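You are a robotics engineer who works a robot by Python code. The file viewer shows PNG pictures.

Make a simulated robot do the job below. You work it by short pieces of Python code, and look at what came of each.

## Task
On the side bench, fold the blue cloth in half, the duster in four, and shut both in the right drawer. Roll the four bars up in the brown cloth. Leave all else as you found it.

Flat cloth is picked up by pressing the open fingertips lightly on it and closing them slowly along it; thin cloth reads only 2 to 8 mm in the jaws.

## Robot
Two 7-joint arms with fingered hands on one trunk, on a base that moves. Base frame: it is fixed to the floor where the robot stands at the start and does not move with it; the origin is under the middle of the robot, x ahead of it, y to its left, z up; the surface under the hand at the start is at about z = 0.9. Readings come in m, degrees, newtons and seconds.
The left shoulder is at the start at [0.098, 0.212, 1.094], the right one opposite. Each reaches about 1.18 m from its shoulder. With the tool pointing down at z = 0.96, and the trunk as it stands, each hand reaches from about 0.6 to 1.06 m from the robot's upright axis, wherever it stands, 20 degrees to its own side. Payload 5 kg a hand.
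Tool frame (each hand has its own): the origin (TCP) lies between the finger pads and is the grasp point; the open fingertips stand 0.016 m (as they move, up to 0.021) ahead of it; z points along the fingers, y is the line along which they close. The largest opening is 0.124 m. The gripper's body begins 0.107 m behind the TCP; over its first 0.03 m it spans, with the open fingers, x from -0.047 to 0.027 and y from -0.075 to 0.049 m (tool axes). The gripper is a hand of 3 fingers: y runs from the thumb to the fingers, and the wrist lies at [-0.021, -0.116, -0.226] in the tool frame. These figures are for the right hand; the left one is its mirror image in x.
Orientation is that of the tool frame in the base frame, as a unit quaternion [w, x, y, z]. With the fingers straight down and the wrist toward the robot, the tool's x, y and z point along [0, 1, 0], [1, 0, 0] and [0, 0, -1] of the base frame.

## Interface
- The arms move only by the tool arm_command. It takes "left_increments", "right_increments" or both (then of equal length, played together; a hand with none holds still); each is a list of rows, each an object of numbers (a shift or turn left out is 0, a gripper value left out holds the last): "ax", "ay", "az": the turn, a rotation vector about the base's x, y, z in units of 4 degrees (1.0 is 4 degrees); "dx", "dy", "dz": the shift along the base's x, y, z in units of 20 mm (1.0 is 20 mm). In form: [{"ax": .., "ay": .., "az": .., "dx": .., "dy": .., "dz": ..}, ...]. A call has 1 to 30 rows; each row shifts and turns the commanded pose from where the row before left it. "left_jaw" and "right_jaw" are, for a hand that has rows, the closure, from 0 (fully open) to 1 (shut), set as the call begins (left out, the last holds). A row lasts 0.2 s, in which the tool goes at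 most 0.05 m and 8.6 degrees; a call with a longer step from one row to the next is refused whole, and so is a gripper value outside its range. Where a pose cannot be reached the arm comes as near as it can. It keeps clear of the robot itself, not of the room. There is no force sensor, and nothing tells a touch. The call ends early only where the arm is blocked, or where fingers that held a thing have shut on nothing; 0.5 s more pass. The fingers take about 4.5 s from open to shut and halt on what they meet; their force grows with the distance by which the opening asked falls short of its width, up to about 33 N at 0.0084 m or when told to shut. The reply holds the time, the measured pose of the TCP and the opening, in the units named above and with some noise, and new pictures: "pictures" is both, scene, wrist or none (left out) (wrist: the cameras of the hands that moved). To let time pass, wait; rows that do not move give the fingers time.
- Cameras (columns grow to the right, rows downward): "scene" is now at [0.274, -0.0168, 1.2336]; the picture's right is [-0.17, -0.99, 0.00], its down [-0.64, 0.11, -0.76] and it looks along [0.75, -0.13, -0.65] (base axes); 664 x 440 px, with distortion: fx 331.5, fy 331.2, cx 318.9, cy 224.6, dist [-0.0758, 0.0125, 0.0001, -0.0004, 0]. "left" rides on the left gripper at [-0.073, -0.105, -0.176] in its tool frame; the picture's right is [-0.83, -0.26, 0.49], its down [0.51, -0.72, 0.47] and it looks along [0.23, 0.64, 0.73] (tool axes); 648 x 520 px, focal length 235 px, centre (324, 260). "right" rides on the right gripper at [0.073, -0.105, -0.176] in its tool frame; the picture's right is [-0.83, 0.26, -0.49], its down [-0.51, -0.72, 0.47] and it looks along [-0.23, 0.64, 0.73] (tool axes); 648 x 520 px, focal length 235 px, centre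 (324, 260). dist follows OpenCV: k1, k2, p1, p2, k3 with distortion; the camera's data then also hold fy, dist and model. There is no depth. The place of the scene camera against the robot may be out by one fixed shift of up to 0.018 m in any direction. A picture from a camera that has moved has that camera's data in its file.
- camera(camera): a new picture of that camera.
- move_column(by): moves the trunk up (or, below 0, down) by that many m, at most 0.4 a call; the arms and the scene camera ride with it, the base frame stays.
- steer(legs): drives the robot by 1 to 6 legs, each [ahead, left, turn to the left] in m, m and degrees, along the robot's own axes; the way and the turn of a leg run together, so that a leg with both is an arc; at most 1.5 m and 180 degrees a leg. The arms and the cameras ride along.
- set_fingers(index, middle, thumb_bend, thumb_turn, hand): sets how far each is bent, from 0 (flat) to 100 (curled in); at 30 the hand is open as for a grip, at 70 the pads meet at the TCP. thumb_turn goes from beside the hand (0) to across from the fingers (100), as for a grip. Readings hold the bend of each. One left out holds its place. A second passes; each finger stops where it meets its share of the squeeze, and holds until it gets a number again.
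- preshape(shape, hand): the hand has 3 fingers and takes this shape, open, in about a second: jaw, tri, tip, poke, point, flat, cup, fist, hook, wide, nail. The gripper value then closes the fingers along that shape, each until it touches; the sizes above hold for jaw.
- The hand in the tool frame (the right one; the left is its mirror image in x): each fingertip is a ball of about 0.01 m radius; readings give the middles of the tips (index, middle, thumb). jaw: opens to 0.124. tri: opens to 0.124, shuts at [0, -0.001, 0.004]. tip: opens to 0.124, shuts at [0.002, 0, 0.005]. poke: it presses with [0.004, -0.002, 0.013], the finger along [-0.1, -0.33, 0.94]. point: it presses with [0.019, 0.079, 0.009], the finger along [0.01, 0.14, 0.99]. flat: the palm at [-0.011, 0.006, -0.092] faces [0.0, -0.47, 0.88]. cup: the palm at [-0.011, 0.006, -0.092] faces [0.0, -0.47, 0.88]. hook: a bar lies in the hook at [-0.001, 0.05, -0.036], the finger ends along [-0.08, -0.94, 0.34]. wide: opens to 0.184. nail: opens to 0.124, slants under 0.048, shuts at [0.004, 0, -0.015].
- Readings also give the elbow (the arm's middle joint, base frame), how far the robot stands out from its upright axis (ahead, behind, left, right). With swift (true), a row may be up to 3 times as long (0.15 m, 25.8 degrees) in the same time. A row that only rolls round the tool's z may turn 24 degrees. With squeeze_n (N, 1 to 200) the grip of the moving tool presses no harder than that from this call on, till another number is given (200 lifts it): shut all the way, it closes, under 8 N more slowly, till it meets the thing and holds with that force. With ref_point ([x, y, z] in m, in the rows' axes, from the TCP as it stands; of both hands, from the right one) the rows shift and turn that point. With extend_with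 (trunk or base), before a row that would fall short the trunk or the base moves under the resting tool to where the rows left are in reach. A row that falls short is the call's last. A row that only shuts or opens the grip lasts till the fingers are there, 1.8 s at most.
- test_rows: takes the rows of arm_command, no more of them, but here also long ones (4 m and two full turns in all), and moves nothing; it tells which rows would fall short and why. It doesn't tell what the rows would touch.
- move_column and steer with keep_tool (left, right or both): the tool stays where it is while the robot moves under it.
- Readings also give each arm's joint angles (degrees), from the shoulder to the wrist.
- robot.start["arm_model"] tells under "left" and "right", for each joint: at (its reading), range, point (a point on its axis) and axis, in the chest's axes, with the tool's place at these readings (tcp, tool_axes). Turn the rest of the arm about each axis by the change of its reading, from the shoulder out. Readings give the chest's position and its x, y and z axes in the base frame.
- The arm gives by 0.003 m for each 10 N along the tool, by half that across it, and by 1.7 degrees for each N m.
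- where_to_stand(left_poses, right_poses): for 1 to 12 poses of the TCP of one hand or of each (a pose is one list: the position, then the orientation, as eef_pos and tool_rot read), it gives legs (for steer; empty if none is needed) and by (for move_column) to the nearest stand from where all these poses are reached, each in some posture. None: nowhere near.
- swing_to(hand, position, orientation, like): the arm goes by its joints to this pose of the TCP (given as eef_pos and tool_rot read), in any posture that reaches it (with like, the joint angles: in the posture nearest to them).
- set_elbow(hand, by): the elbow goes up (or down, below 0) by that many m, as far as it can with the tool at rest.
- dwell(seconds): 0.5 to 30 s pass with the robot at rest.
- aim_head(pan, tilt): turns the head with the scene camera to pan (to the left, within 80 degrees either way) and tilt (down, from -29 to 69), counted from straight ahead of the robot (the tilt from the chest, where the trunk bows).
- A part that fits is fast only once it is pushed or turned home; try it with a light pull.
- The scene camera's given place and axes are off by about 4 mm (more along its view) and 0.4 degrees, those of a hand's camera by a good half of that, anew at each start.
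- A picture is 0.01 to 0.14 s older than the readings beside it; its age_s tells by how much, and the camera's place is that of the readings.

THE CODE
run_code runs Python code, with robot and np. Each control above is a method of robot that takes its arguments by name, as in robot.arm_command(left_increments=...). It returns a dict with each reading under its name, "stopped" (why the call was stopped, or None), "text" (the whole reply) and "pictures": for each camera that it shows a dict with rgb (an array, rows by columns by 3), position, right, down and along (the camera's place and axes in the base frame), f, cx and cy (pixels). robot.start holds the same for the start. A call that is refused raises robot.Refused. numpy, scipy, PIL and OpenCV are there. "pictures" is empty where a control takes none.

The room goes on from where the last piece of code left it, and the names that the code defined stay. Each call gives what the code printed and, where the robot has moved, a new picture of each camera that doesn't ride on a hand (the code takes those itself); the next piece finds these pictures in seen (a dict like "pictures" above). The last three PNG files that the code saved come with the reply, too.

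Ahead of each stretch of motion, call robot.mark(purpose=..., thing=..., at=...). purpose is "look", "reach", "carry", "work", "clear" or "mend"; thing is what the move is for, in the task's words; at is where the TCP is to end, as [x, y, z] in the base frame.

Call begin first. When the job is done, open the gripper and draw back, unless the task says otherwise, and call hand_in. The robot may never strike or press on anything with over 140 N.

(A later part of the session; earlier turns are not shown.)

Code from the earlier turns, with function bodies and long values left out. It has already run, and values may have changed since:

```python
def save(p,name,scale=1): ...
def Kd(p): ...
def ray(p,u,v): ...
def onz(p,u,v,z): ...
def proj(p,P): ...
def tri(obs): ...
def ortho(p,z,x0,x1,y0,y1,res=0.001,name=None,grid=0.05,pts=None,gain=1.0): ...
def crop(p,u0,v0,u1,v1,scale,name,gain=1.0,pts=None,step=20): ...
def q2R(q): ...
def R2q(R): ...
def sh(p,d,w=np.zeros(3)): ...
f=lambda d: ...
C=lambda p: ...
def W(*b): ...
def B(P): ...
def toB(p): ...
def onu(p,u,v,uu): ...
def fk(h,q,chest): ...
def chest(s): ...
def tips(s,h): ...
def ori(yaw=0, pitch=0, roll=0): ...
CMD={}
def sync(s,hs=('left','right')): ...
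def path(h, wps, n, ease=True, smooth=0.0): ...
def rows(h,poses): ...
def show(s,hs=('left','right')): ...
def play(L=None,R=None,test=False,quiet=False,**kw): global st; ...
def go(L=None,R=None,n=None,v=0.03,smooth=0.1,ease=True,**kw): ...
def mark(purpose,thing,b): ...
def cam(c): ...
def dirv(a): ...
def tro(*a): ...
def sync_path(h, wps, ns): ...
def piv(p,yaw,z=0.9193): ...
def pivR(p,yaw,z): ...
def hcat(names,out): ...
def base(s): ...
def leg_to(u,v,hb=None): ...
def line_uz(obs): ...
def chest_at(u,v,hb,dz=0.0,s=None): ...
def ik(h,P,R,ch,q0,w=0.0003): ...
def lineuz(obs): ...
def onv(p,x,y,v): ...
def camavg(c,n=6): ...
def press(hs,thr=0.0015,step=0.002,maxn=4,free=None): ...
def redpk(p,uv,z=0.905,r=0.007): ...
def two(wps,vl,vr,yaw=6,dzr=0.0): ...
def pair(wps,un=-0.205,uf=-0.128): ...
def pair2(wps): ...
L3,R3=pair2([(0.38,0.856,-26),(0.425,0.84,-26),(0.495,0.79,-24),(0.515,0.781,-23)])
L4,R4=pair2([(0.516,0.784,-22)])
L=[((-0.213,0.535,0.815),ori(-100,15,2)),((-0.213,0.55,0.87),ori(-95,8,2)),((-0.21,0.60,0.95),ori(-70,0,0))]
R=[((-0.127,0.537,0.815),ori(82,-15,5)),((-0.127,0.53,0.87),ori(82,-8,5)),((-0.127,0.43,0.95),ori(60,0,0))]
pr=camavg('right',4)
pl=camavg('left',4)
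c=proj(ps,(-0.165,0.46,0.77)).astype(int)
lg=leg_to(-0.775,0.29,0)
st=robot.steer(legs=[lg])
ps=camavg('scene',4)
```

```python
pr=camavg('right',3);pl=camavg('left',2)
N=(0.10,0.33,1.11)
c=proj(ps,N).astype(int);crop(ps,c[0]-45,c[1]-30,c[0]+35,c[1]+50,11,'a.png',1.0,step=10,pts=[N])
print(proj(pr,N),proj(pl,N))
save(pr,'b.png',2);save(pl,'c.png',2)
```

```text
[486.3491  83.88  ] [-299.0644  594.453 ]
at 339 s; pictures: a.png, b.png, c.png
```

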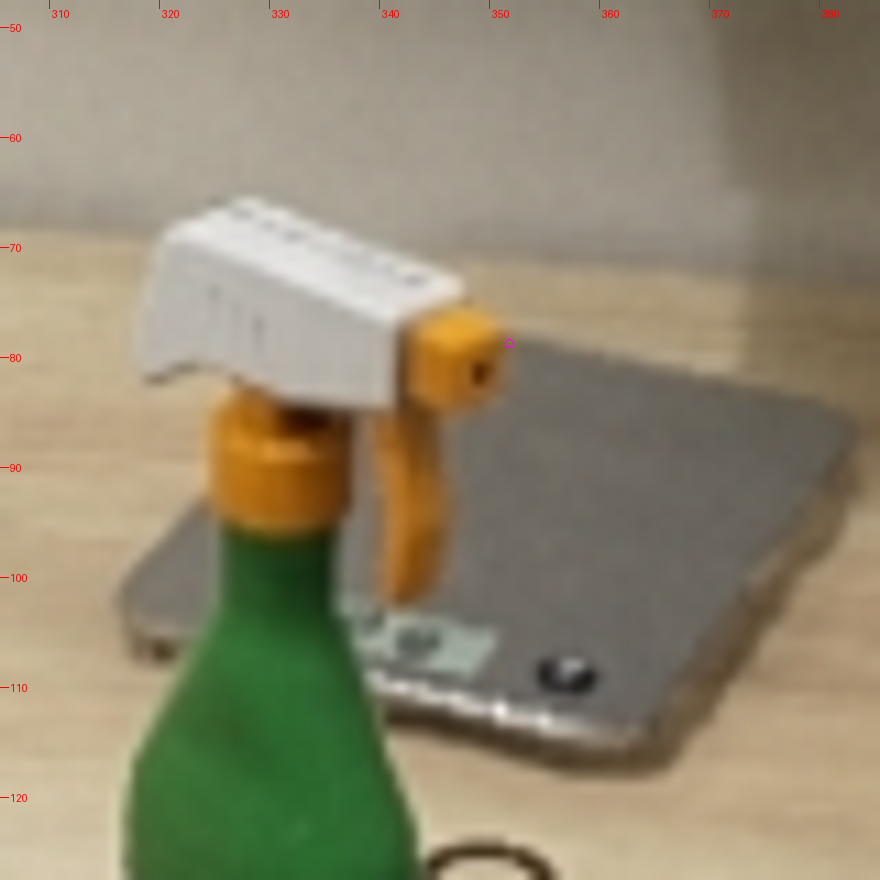

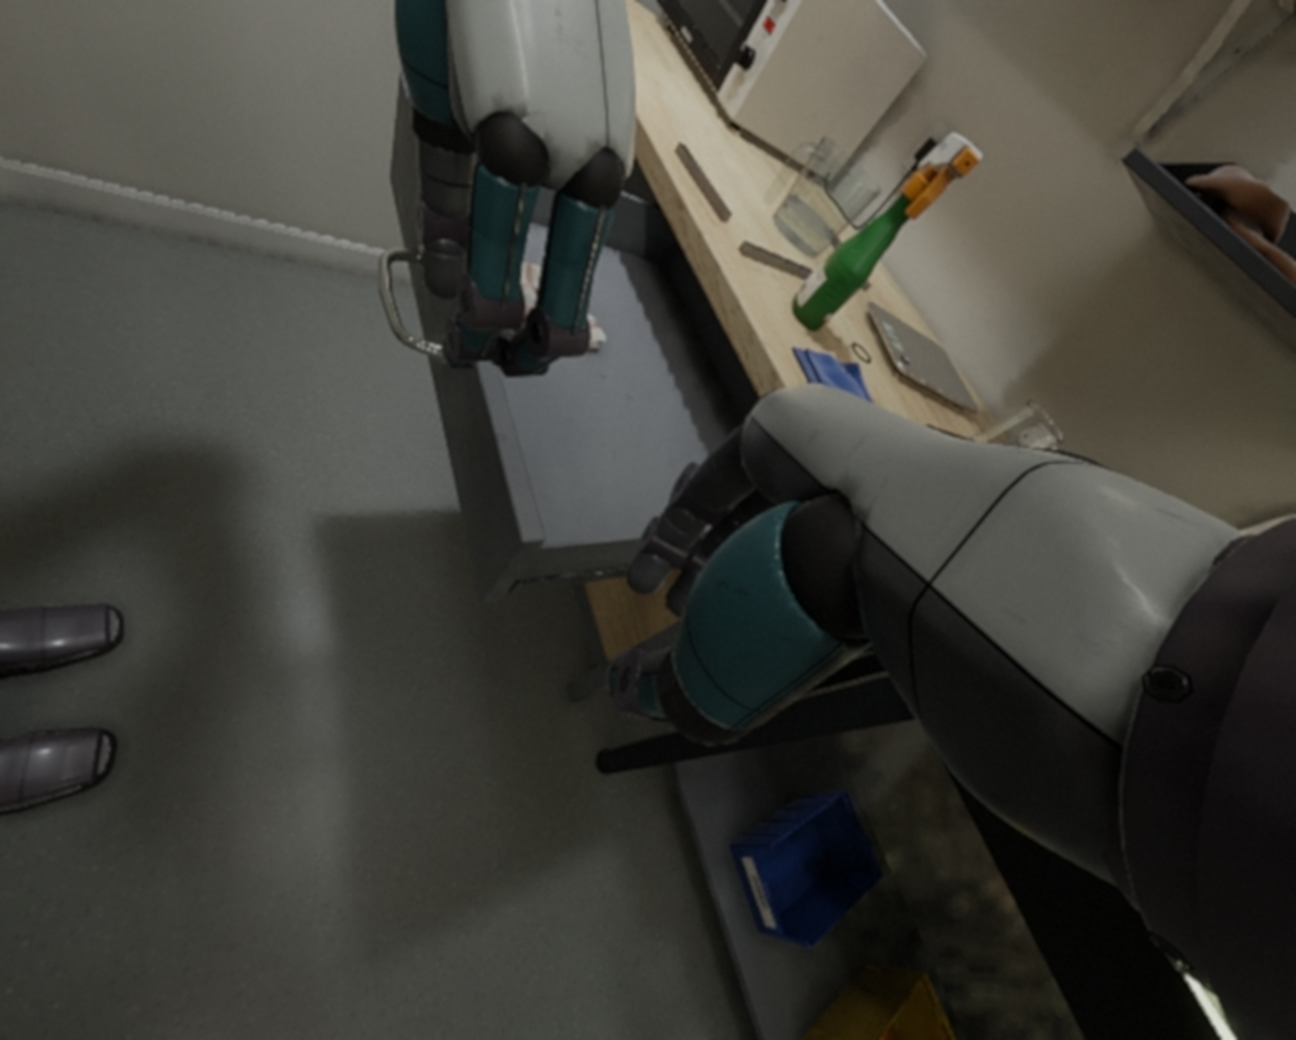

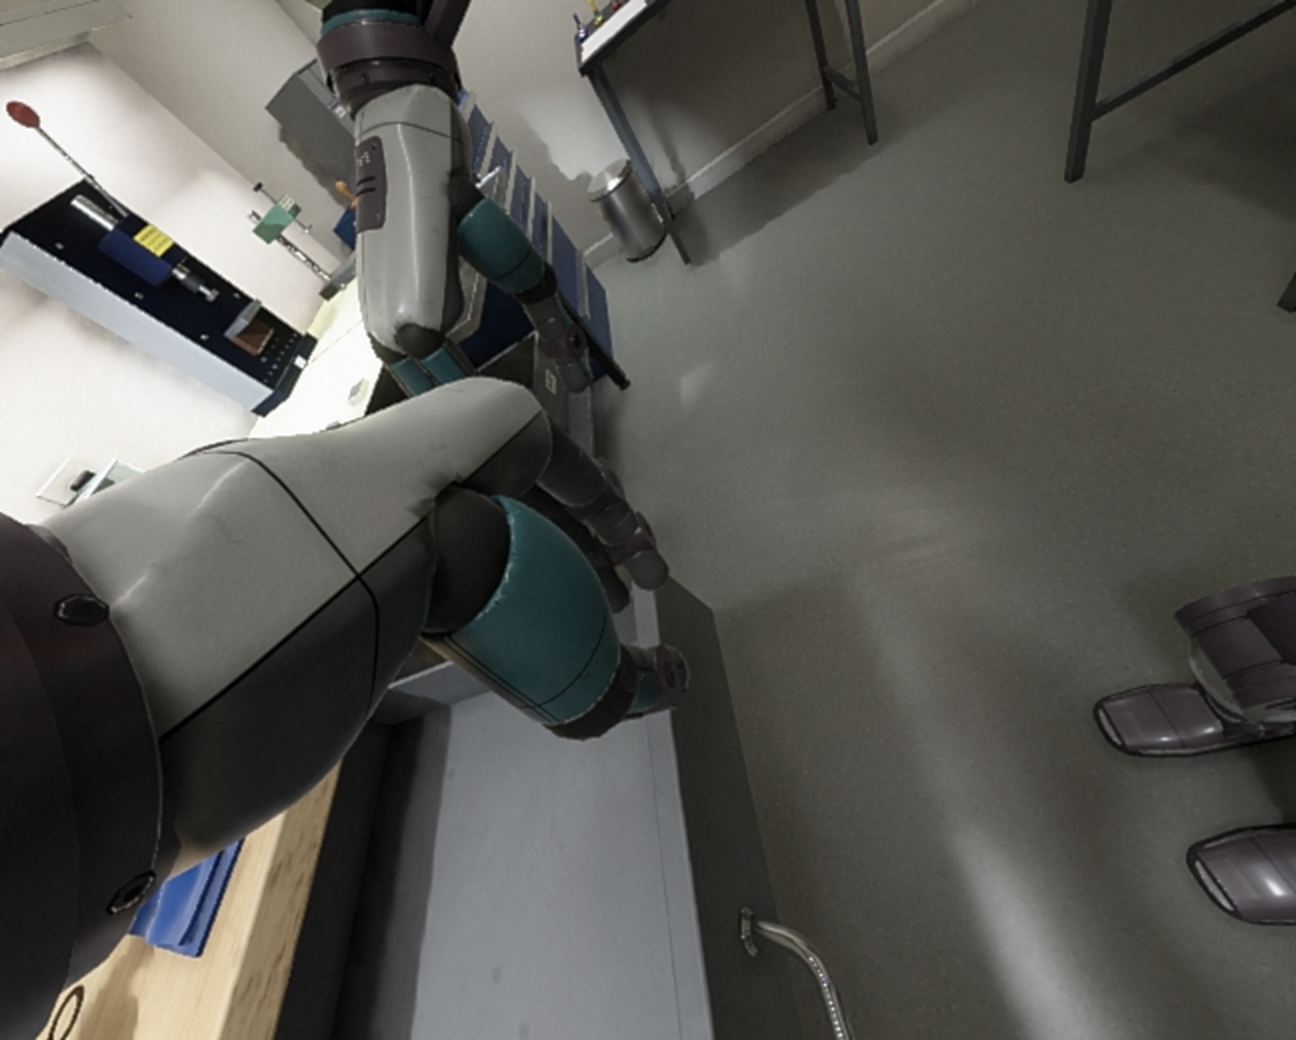

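```python
print('nozzle',tri([(ps,349,81.5),(pr,484,81)]),'trigger',tri([(ps,342,102),(pr,456,107)]))
mark('reach','blue cloth',(0.095,0.17,0.975))
L=[((-0.12,0.24,0.985),ori(-25,0)),((0.095,0.245,0.975),ori(-7,0))]
R=[((-0.12,0.06,0.985),ori(30,0)),((0.09,0.095,0.975),ori(20,0))]
go(L=L,R=R,n=18,smooth=0.2,left_jaw=0.68,right_jaw=0.68)
pl=camavg('left',3);pr=camavg('right',3);ps=cam('scene')
ortho(pl,0.905,-0.02,0.22,0.02,0.36,0.0003,'a.png',grid=0.02,gain=1.2)
ortho(pr,0.905,-0.02,0.22,0.02,0.36,0.0003,'b.png',grid=0.02,gain=1.5)
save(pr,'c.png',2)
```

```text
nozzle (array([0.0916, 0.3344, 1.109 ]), [0.0019, 0.0019]) trigger (array([0.1023, 0.3477, 1.0516]), [0.0029, 0.0029])
left B [0.0948 0.2452 0.9746] err [-0.1849  0.1991 -0.4   ] deg 0.2 w 0.0398 q [85.0, 15.7, -72.5, 69.9, 40.6, -67.4, 48.1] elb [-0.3234  0.6004  1.1861]
right B [0.0901 0.0944 0.9746] err [ 0.1435 -0.5812 -0.4   ] deg 0.3 w 0.0398 q [71.4, 31.6, -47.0, 75.3, 50.2, -65.8, 9.4] elb [-0.408  -0.1479  1.1241]
at 344 s; pictures: scene, a.png, b.png, c.png
```

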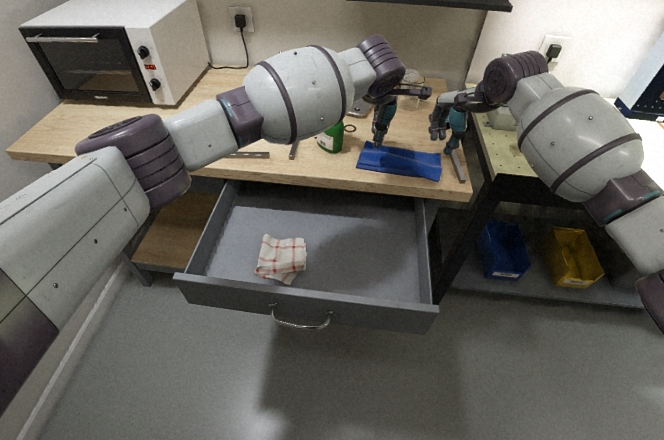

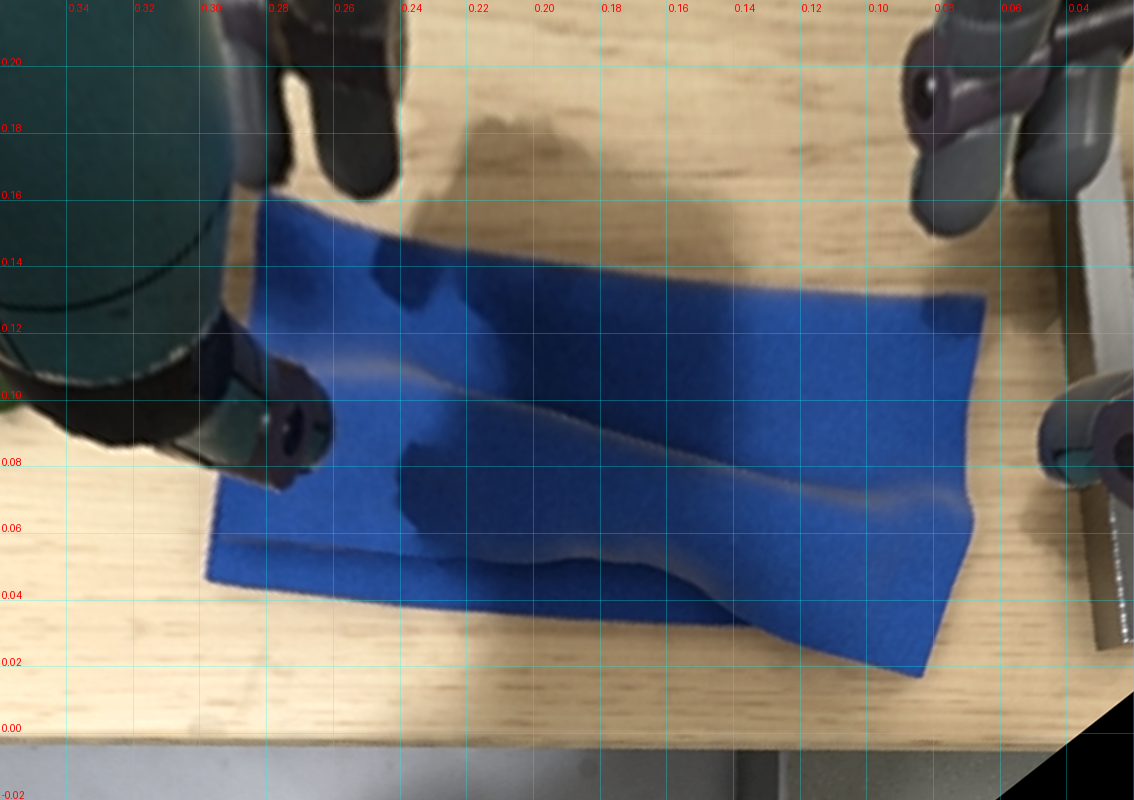

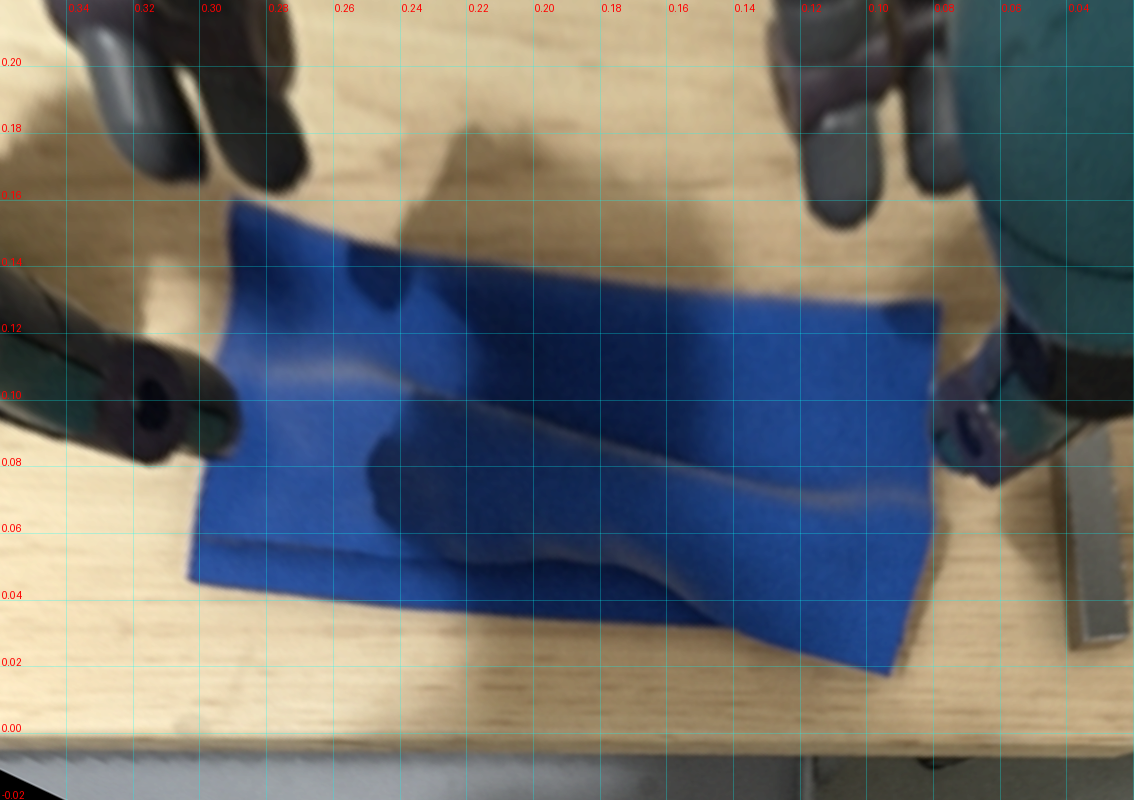

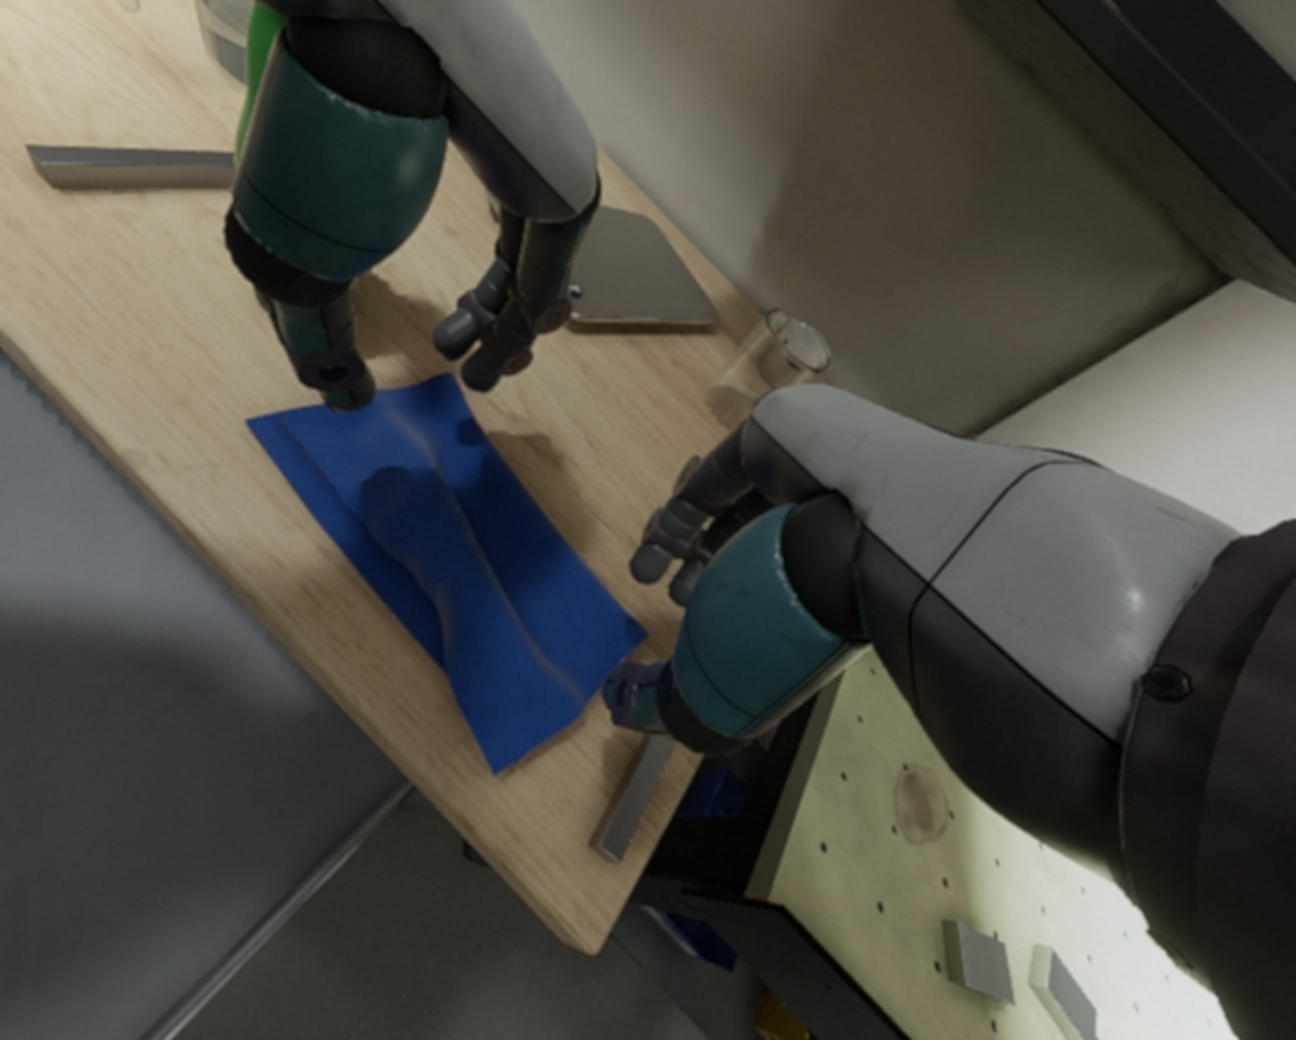

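```python
mark('reach','blue cloth',(0.128,0.17,0.915))
go(L=[((0.133,0.24,0.945),ori(-7,-2)),((0.136,0.24,0.916),ori(-7,-3))],R=[((0.116,0.099,0.945),ori(15,-3,6)),((0.118,0.099,0.916),ori(15,-3,6))],n=8)
press(['left','right'],free={'left':-0.0004,'right':-0.0004})
print(B(tips(st,'left')),B(tips(st,'right')))
pl=cam('left');pr=cam('right');ps=cam('scene')
crop(pl,250,220,450,420,5,'a.png',1.3);crop(pr,200,220,400,420,5,'b.png',1.6);crop(ps,280,30,480,190,5,'c.png')
```

```text
left B [0.1357 0.2398 0.9166] err [-0.3206 -0.1751  0.6   ] deg 0.3 w 0.04 q [84.5, 8.4, -72.9, 52.1, 44.2, -60.2, 40.1] elb [-0.3173  0.5396  1.1798]
right B [0.118  0.0984 0.9164] err [-0.0319 -0.5949  0.4   ] deg 0.3 w 0.0399 q [71.3, 26.2, -46.0, 62.5, 51.6, -62.3, 8.6] elb [-0.3914 -0.1075  1.114 ]
left B [0.1357 0.2395 0.9165] err [-0.2707 -0.4709  2.5   ] deg 0.3 w 0.0389 q [84.6, 8.3, -72.8, 51.8, 44.3, -60.2, 39.8] elb [-0.3171  0.5387  1.1801]
right B [0.1174 0.0981 0.9155] err [-0.5902 -0.8919  1.5   ] deg 0.2 w 0.0386 q [71.2, 26.2, -46.0, 62.3, 51.6, -62.3, 8.5] elb [-0.3917 -0.1078  1.113 ]
[[0.1648 0.2277 0.9099]
 [0.1665 0.2515 0.9103]
 [0.1058 0.2439 0.9138]] [[0.1428 0.1137 0.9094]
 [0.1486 0.0906 0.9071]
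 [0.0881 0.0907 0.9131]]
at 346 s; pictures: scene, a.png, b.png, c.png
```

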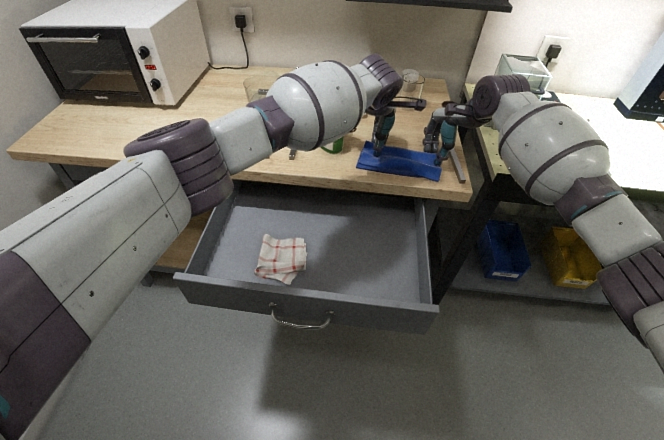

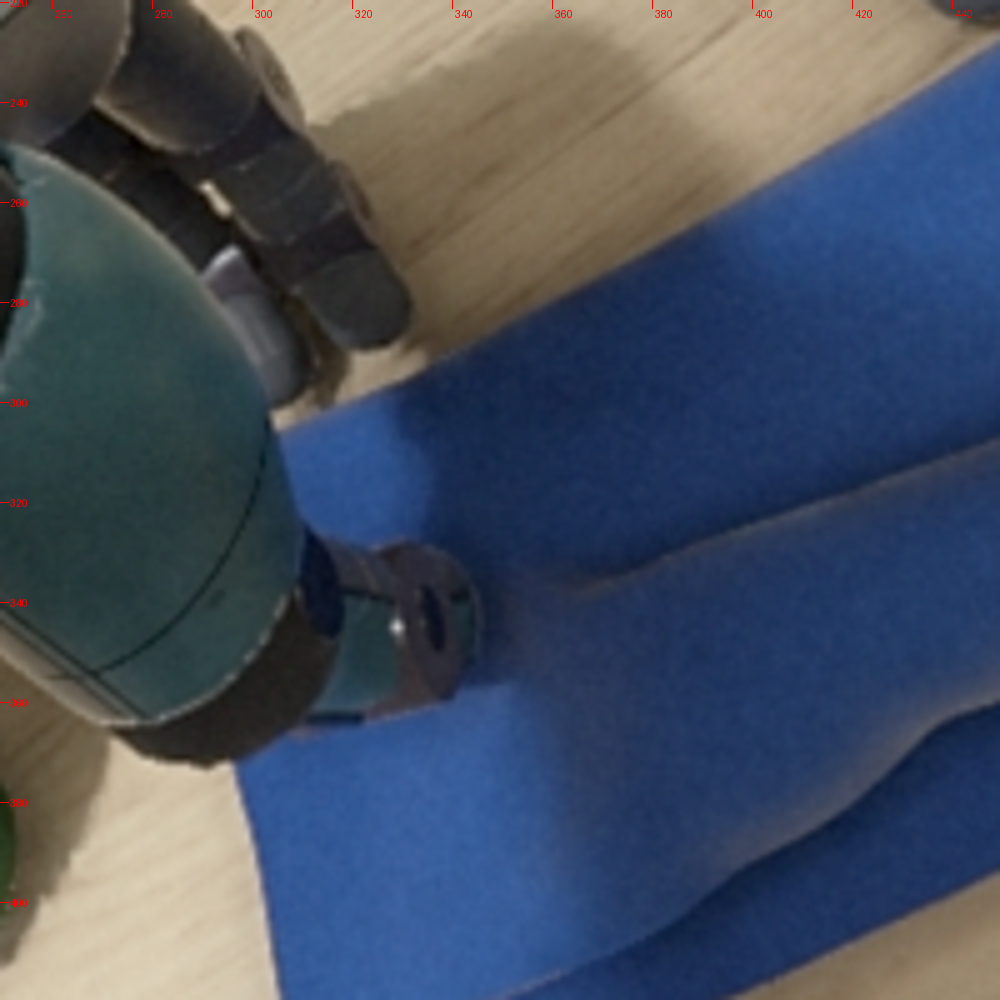

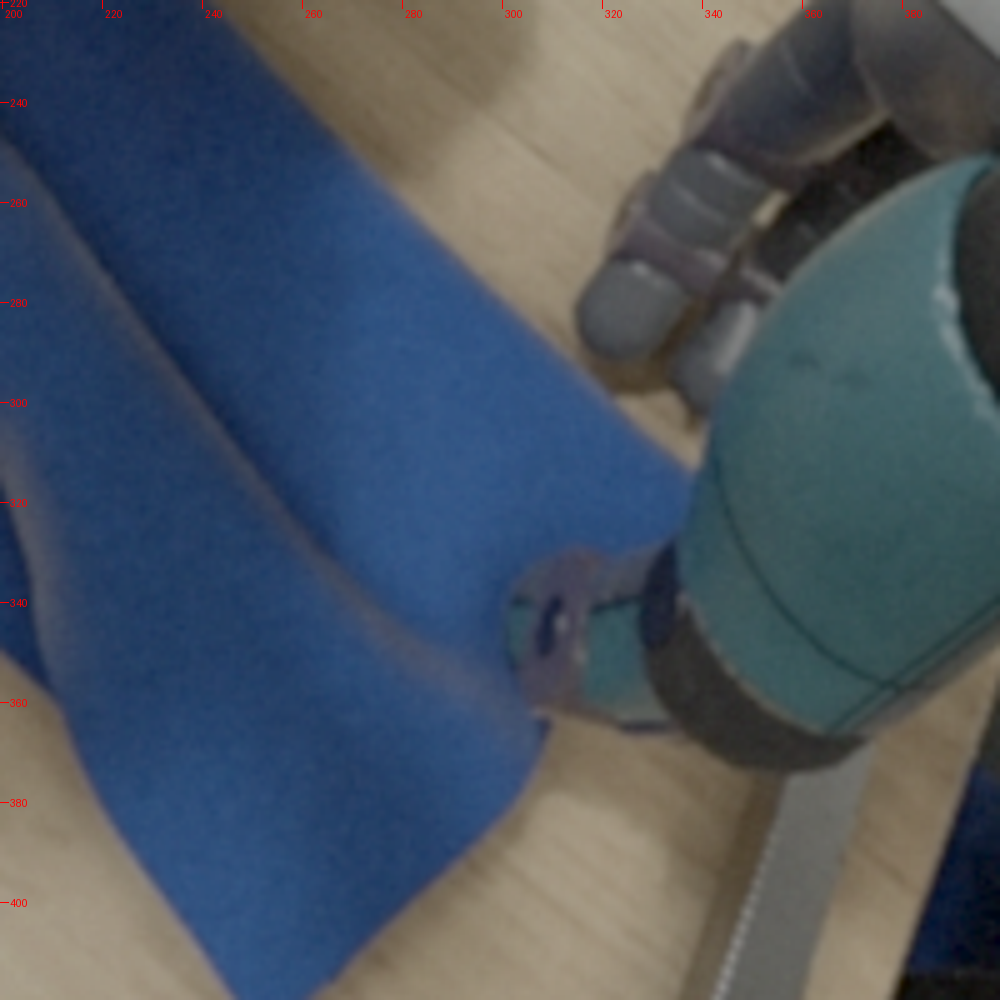

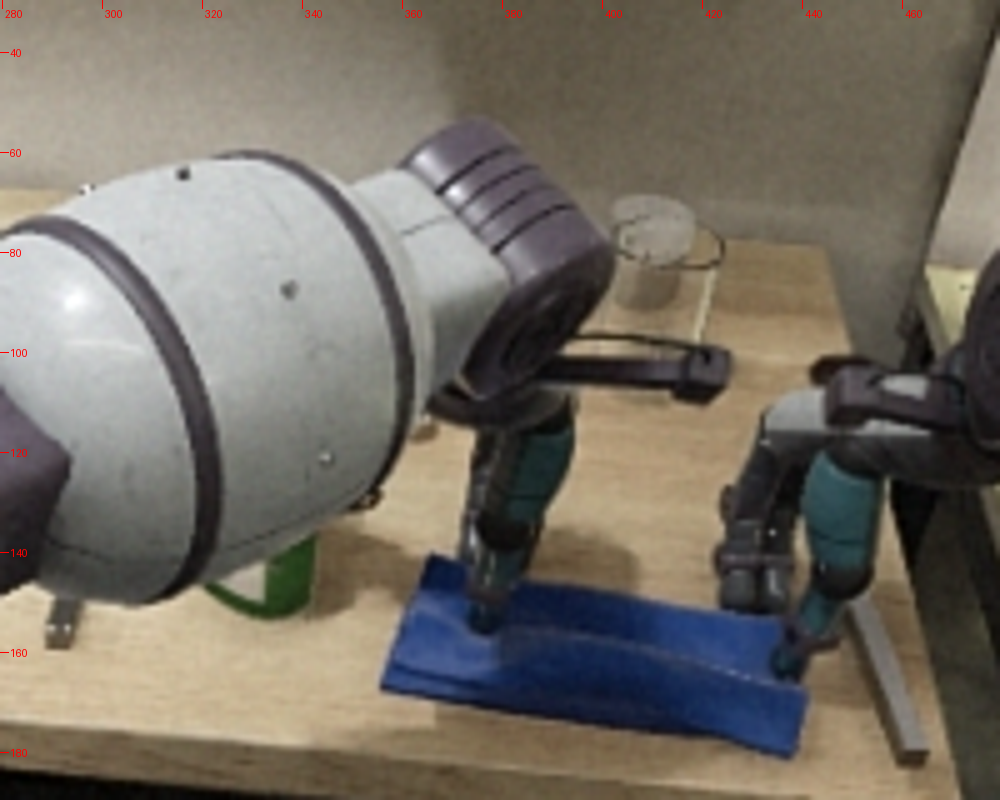

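```python
Rp=path('right',[(None,ori(15,-1,6))],2)
play(L=[CMD['left']]*10,R=Rp+[Rp[-1]]*8,left_jaw=1.0,right_jaw=1.0)
mark('carry','blue cloth',(0.10,0.17,0.965))
go(L=[((0.124,0.239,0.94),None),((0.108,0.238,0.965),None)],R=[((0.107,0.097,0.94),None),((0.093,0.095,0.965),None)],n=4,ease=False)
pl=cam('left');pr=cam('right');ps=cam('scene')
crop(pl,250,180,550,450,3.5,'a.png',1.3);crop(pr,100,180,400,450,3.5,'b.png',1.6);crop(ps,330,100,480,200,7,'c.png')
```

```text
left B [0.1347 0.2389 0.9163] err [-1.2721 -1.147   2.3   ] deg 0.3 w 0.0022 q [84.5, 8.3, -72.9, 52.0, 44.2, -60.2, 40.1] elb [-0.3172  0.5388  1.1789]
right B [0.1174 0.0992 0.9173] err [-0.5761  0.226   3.3   ] deg 0.3 w 0.0 q [70.2, 26.9, -45.4, 64.2, 51.1, -60.5, 9.1] elb [-0.3977 -0.1128  1.1079]
left B [0.1091 0.2377 0.9645] err [ 1.0676 -0.334  -0.5   ] deg 0.2 w 0.0007 q [85.6, 12.3, -71.6, 62.9, 43.4, -67.1, 44.0] elb [-0.3176  0.5721  1.1881]
right B [0.0937 0.0945 0.9652] err [ 0.6779 -0.4917  0.2   ] deg 0.3 w 0.0 q [70.5, 30.9, -45.2, 73.1, 51.6, -65.4, 13.6] elb [-0.4089 -0.143   1.117 ]
at 350 s; pictures: scene, a.png, b.png, c.png
```

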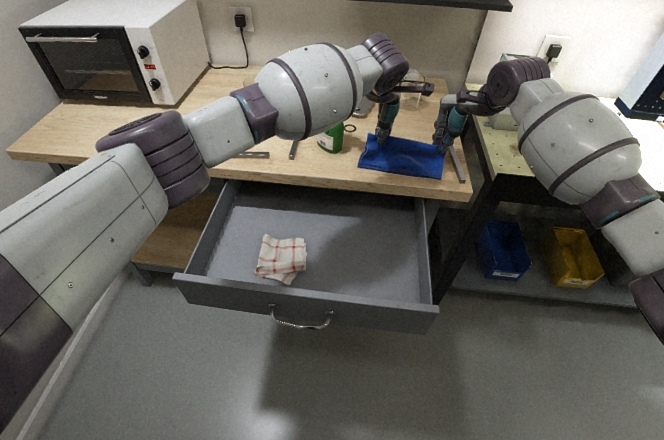

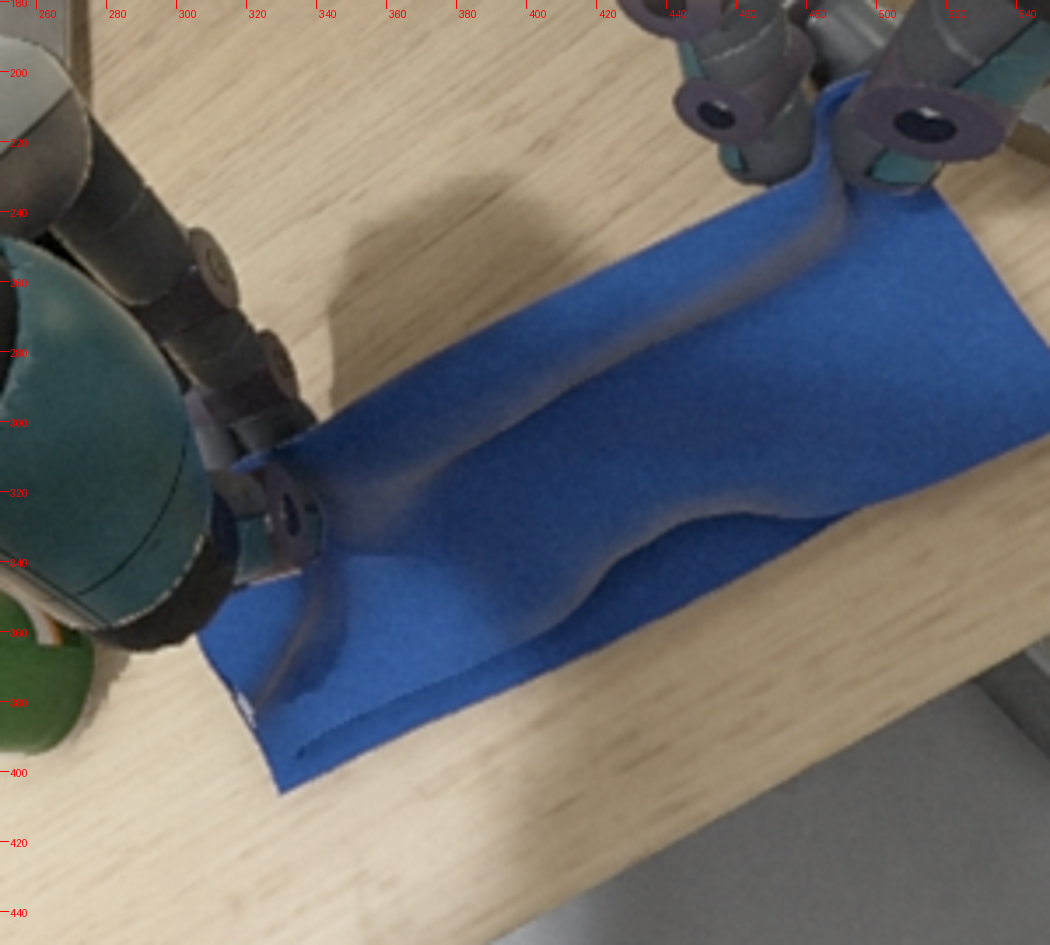

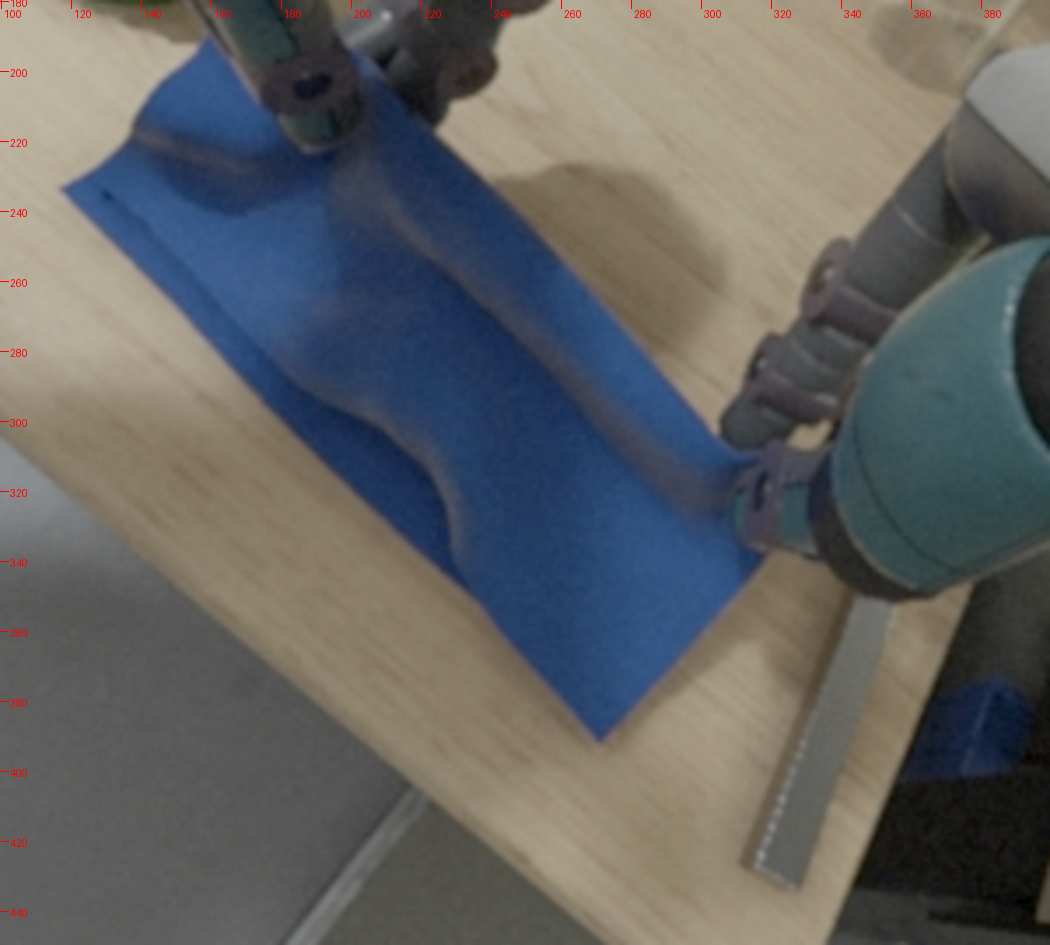

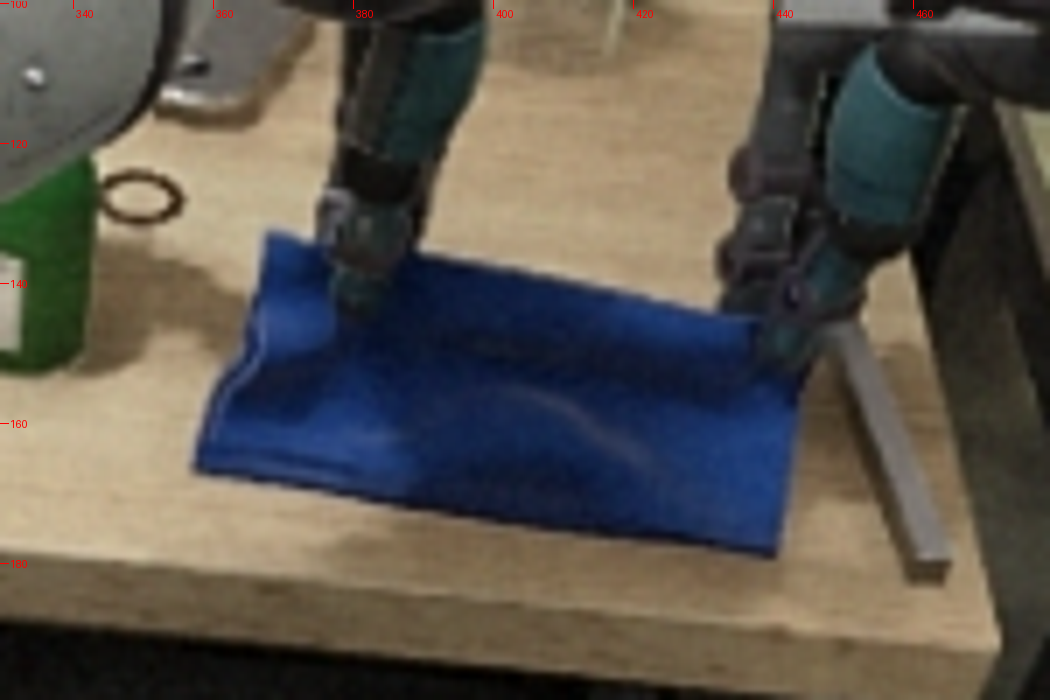

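```python
mark('carry','blue cloth',(-0.13,0.243,0.78))
def pair3(wps): return [((u,v,z),ori(-7,p)) for u,v,z,p in wps],[((u-0.013,v-0.144,z),ori(15,p,6)) for u,v,z,p in wps]
L,R=pair3([(0.05,0.238,1.02,-3),(-0.06,0.27,1.03,-5),(-0.21,0.313,0.97,-10),(-0.24,0.316,0.885,-18)])
L3,R3=pair3([(-0.235,0.316,0.858,-22),(-0.20,0.316,0.84,-26),(-0.142,0.316,0.79,-30),(-0.125,0.316,0.78,-30)])
r=go(L=L+L3,R=R+R3,n=30,smooth=0.05,test=True)
if 'every row is in reach' in r['text']:
    go(L=L,R=R,n=20,smooth=0.12)
pl=cam('left');pr=cam('right');ps=cam('scene')
crop(pl,250,180,550,450,3.5,'a.png',1.5);crop(pr,100,180,400,450,3.5,'b.png',1.8);crop(ps,280,190,460,330,6,'c.png',1.3)
```

```text
every row is in reach
left fingertips at the last pose, as now bent (base frame): [[0.371, -0.115, 0.775], [0.375, -0.095, 0.776], [0.356, -0.102, 0.787]]
right fingertips at the last pose, as now bent (base frame): [[0.338, -0.235, 0.773], [0.339, -0.262, 0.773], [0.324, -0.247, 0.783]]
left B [-0.2398  0.316   0.8841] err [ 0.1664 -0.0074 -0.9   ] deg 0.1 w 0.0 q [71.2, 36.3, -76.4, 114.8, 44.7, -86.8, 67.2] elb [-0.4263  0.7589  1.1189]
right B [-0.2526  0.1718  0.8849] err [ 0.3929 -0.2448 -0.1   ] deg 0.3 w 0.0 q [50.8, 44.3, -51.1, 118.6, 46.6, -84.5, 44.6] elb [-0.5429 -0.2325  1.0582]
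at 355 s; pictures: scene, a.png, b.png, c.png
```

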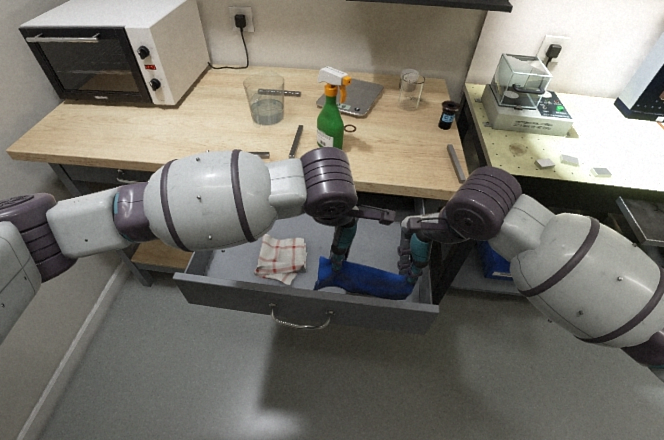

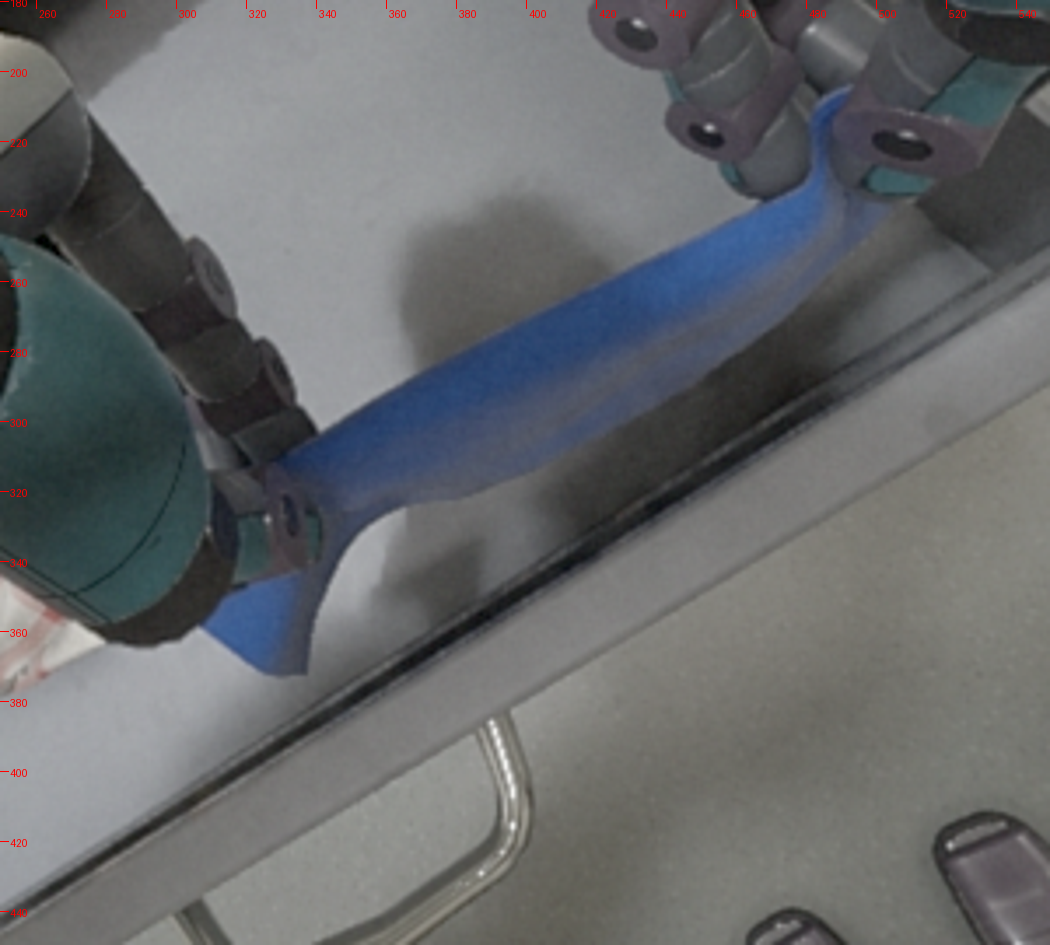

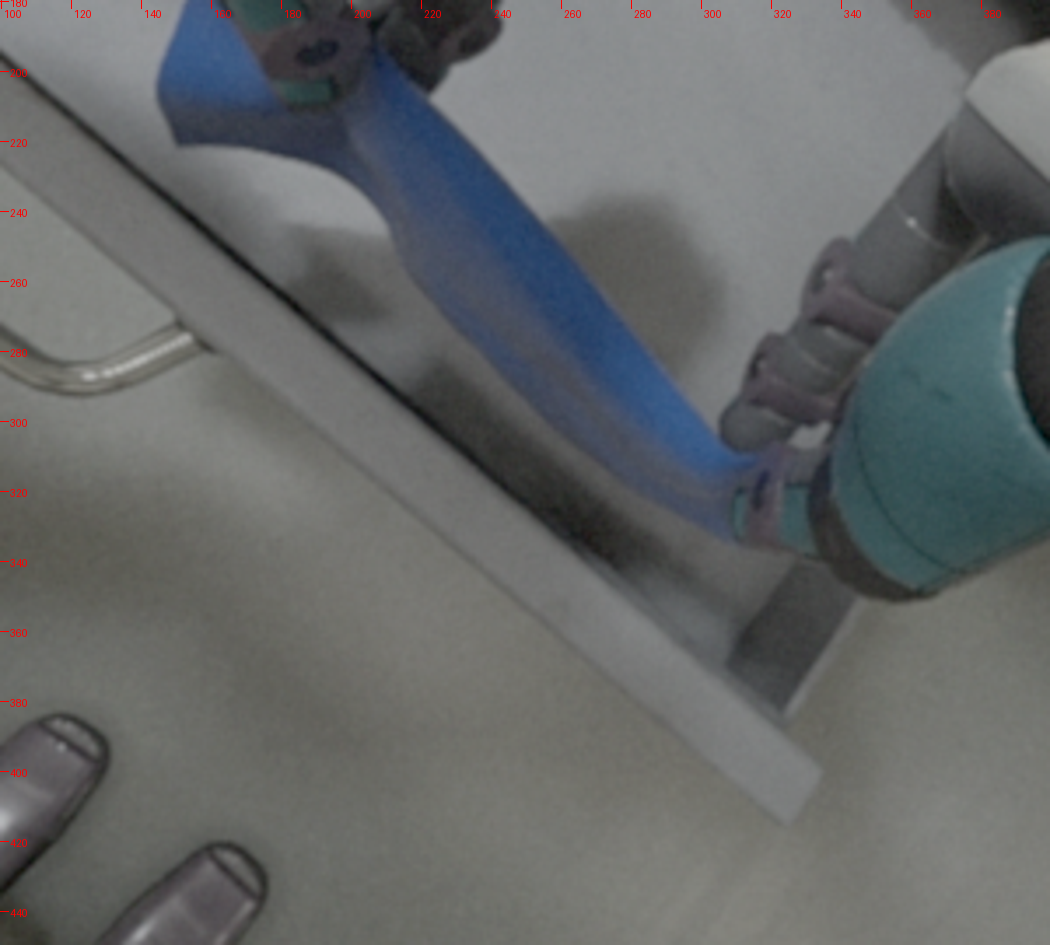

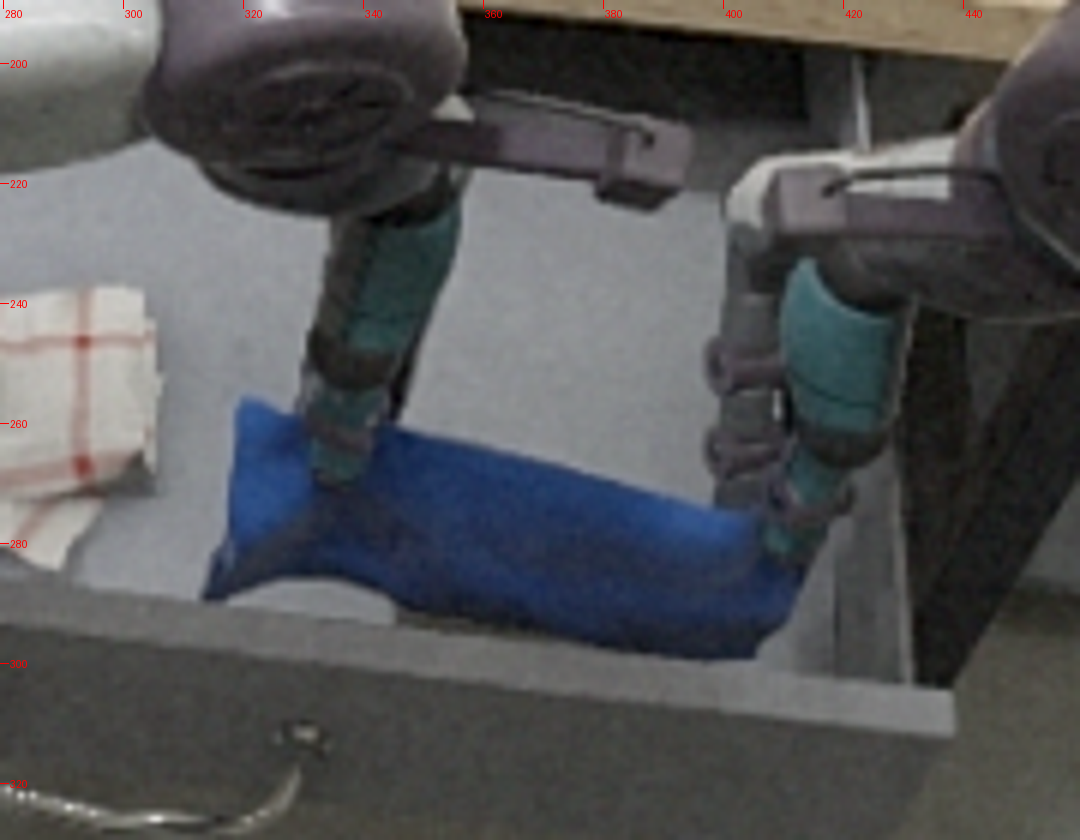

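```python
L3,R3=pair3([(-0.243,0.316,0.853,-25),(-0.195,0.316,0.836,-30),(-0.142,0.316,0.79,-31),(-0.123,0.316,0.78,-31)])
go(L=L3,R=R3,n=15,smooth=0.06)
pl=camavg('left',3);pr=camavg('right',3);ps=cam('scene')
ortho(pl,0.76,-0.30,-0.08,0.10,0.44,0.0003,'a.png',grid=0.02,gain=1.6)
ortho(pr,0.76,-0.30,-0.08,0.10,0.44,0.0003,'b.png',grid=0.02,gain=2.0);crop(ps,280,190,460,330,6,'c.png',1.3)
```

```text
left B [-0.1233  0.3158  0.7789] err [-0.2741 -0.2119 -1.1   ] deg 0.2 w 0.0 q [72.2, 24.4, -76.9, 79.8, 56.3, -79.1, 47.7] elb [-0.3867  0.669   1.1011]
right B [-0.1361  0.1716  0.7796] err [-0.0642 -0.3506 -0.4   ] deg 0.3 w 0.0 q [58.7, 30.4, -55.5, 84.3, 52.1, -83.5, 29.2] elb [-0.463  -0.136   1.0432]
at 360 s; pictures: scene, a.png, b.png, c.png
```

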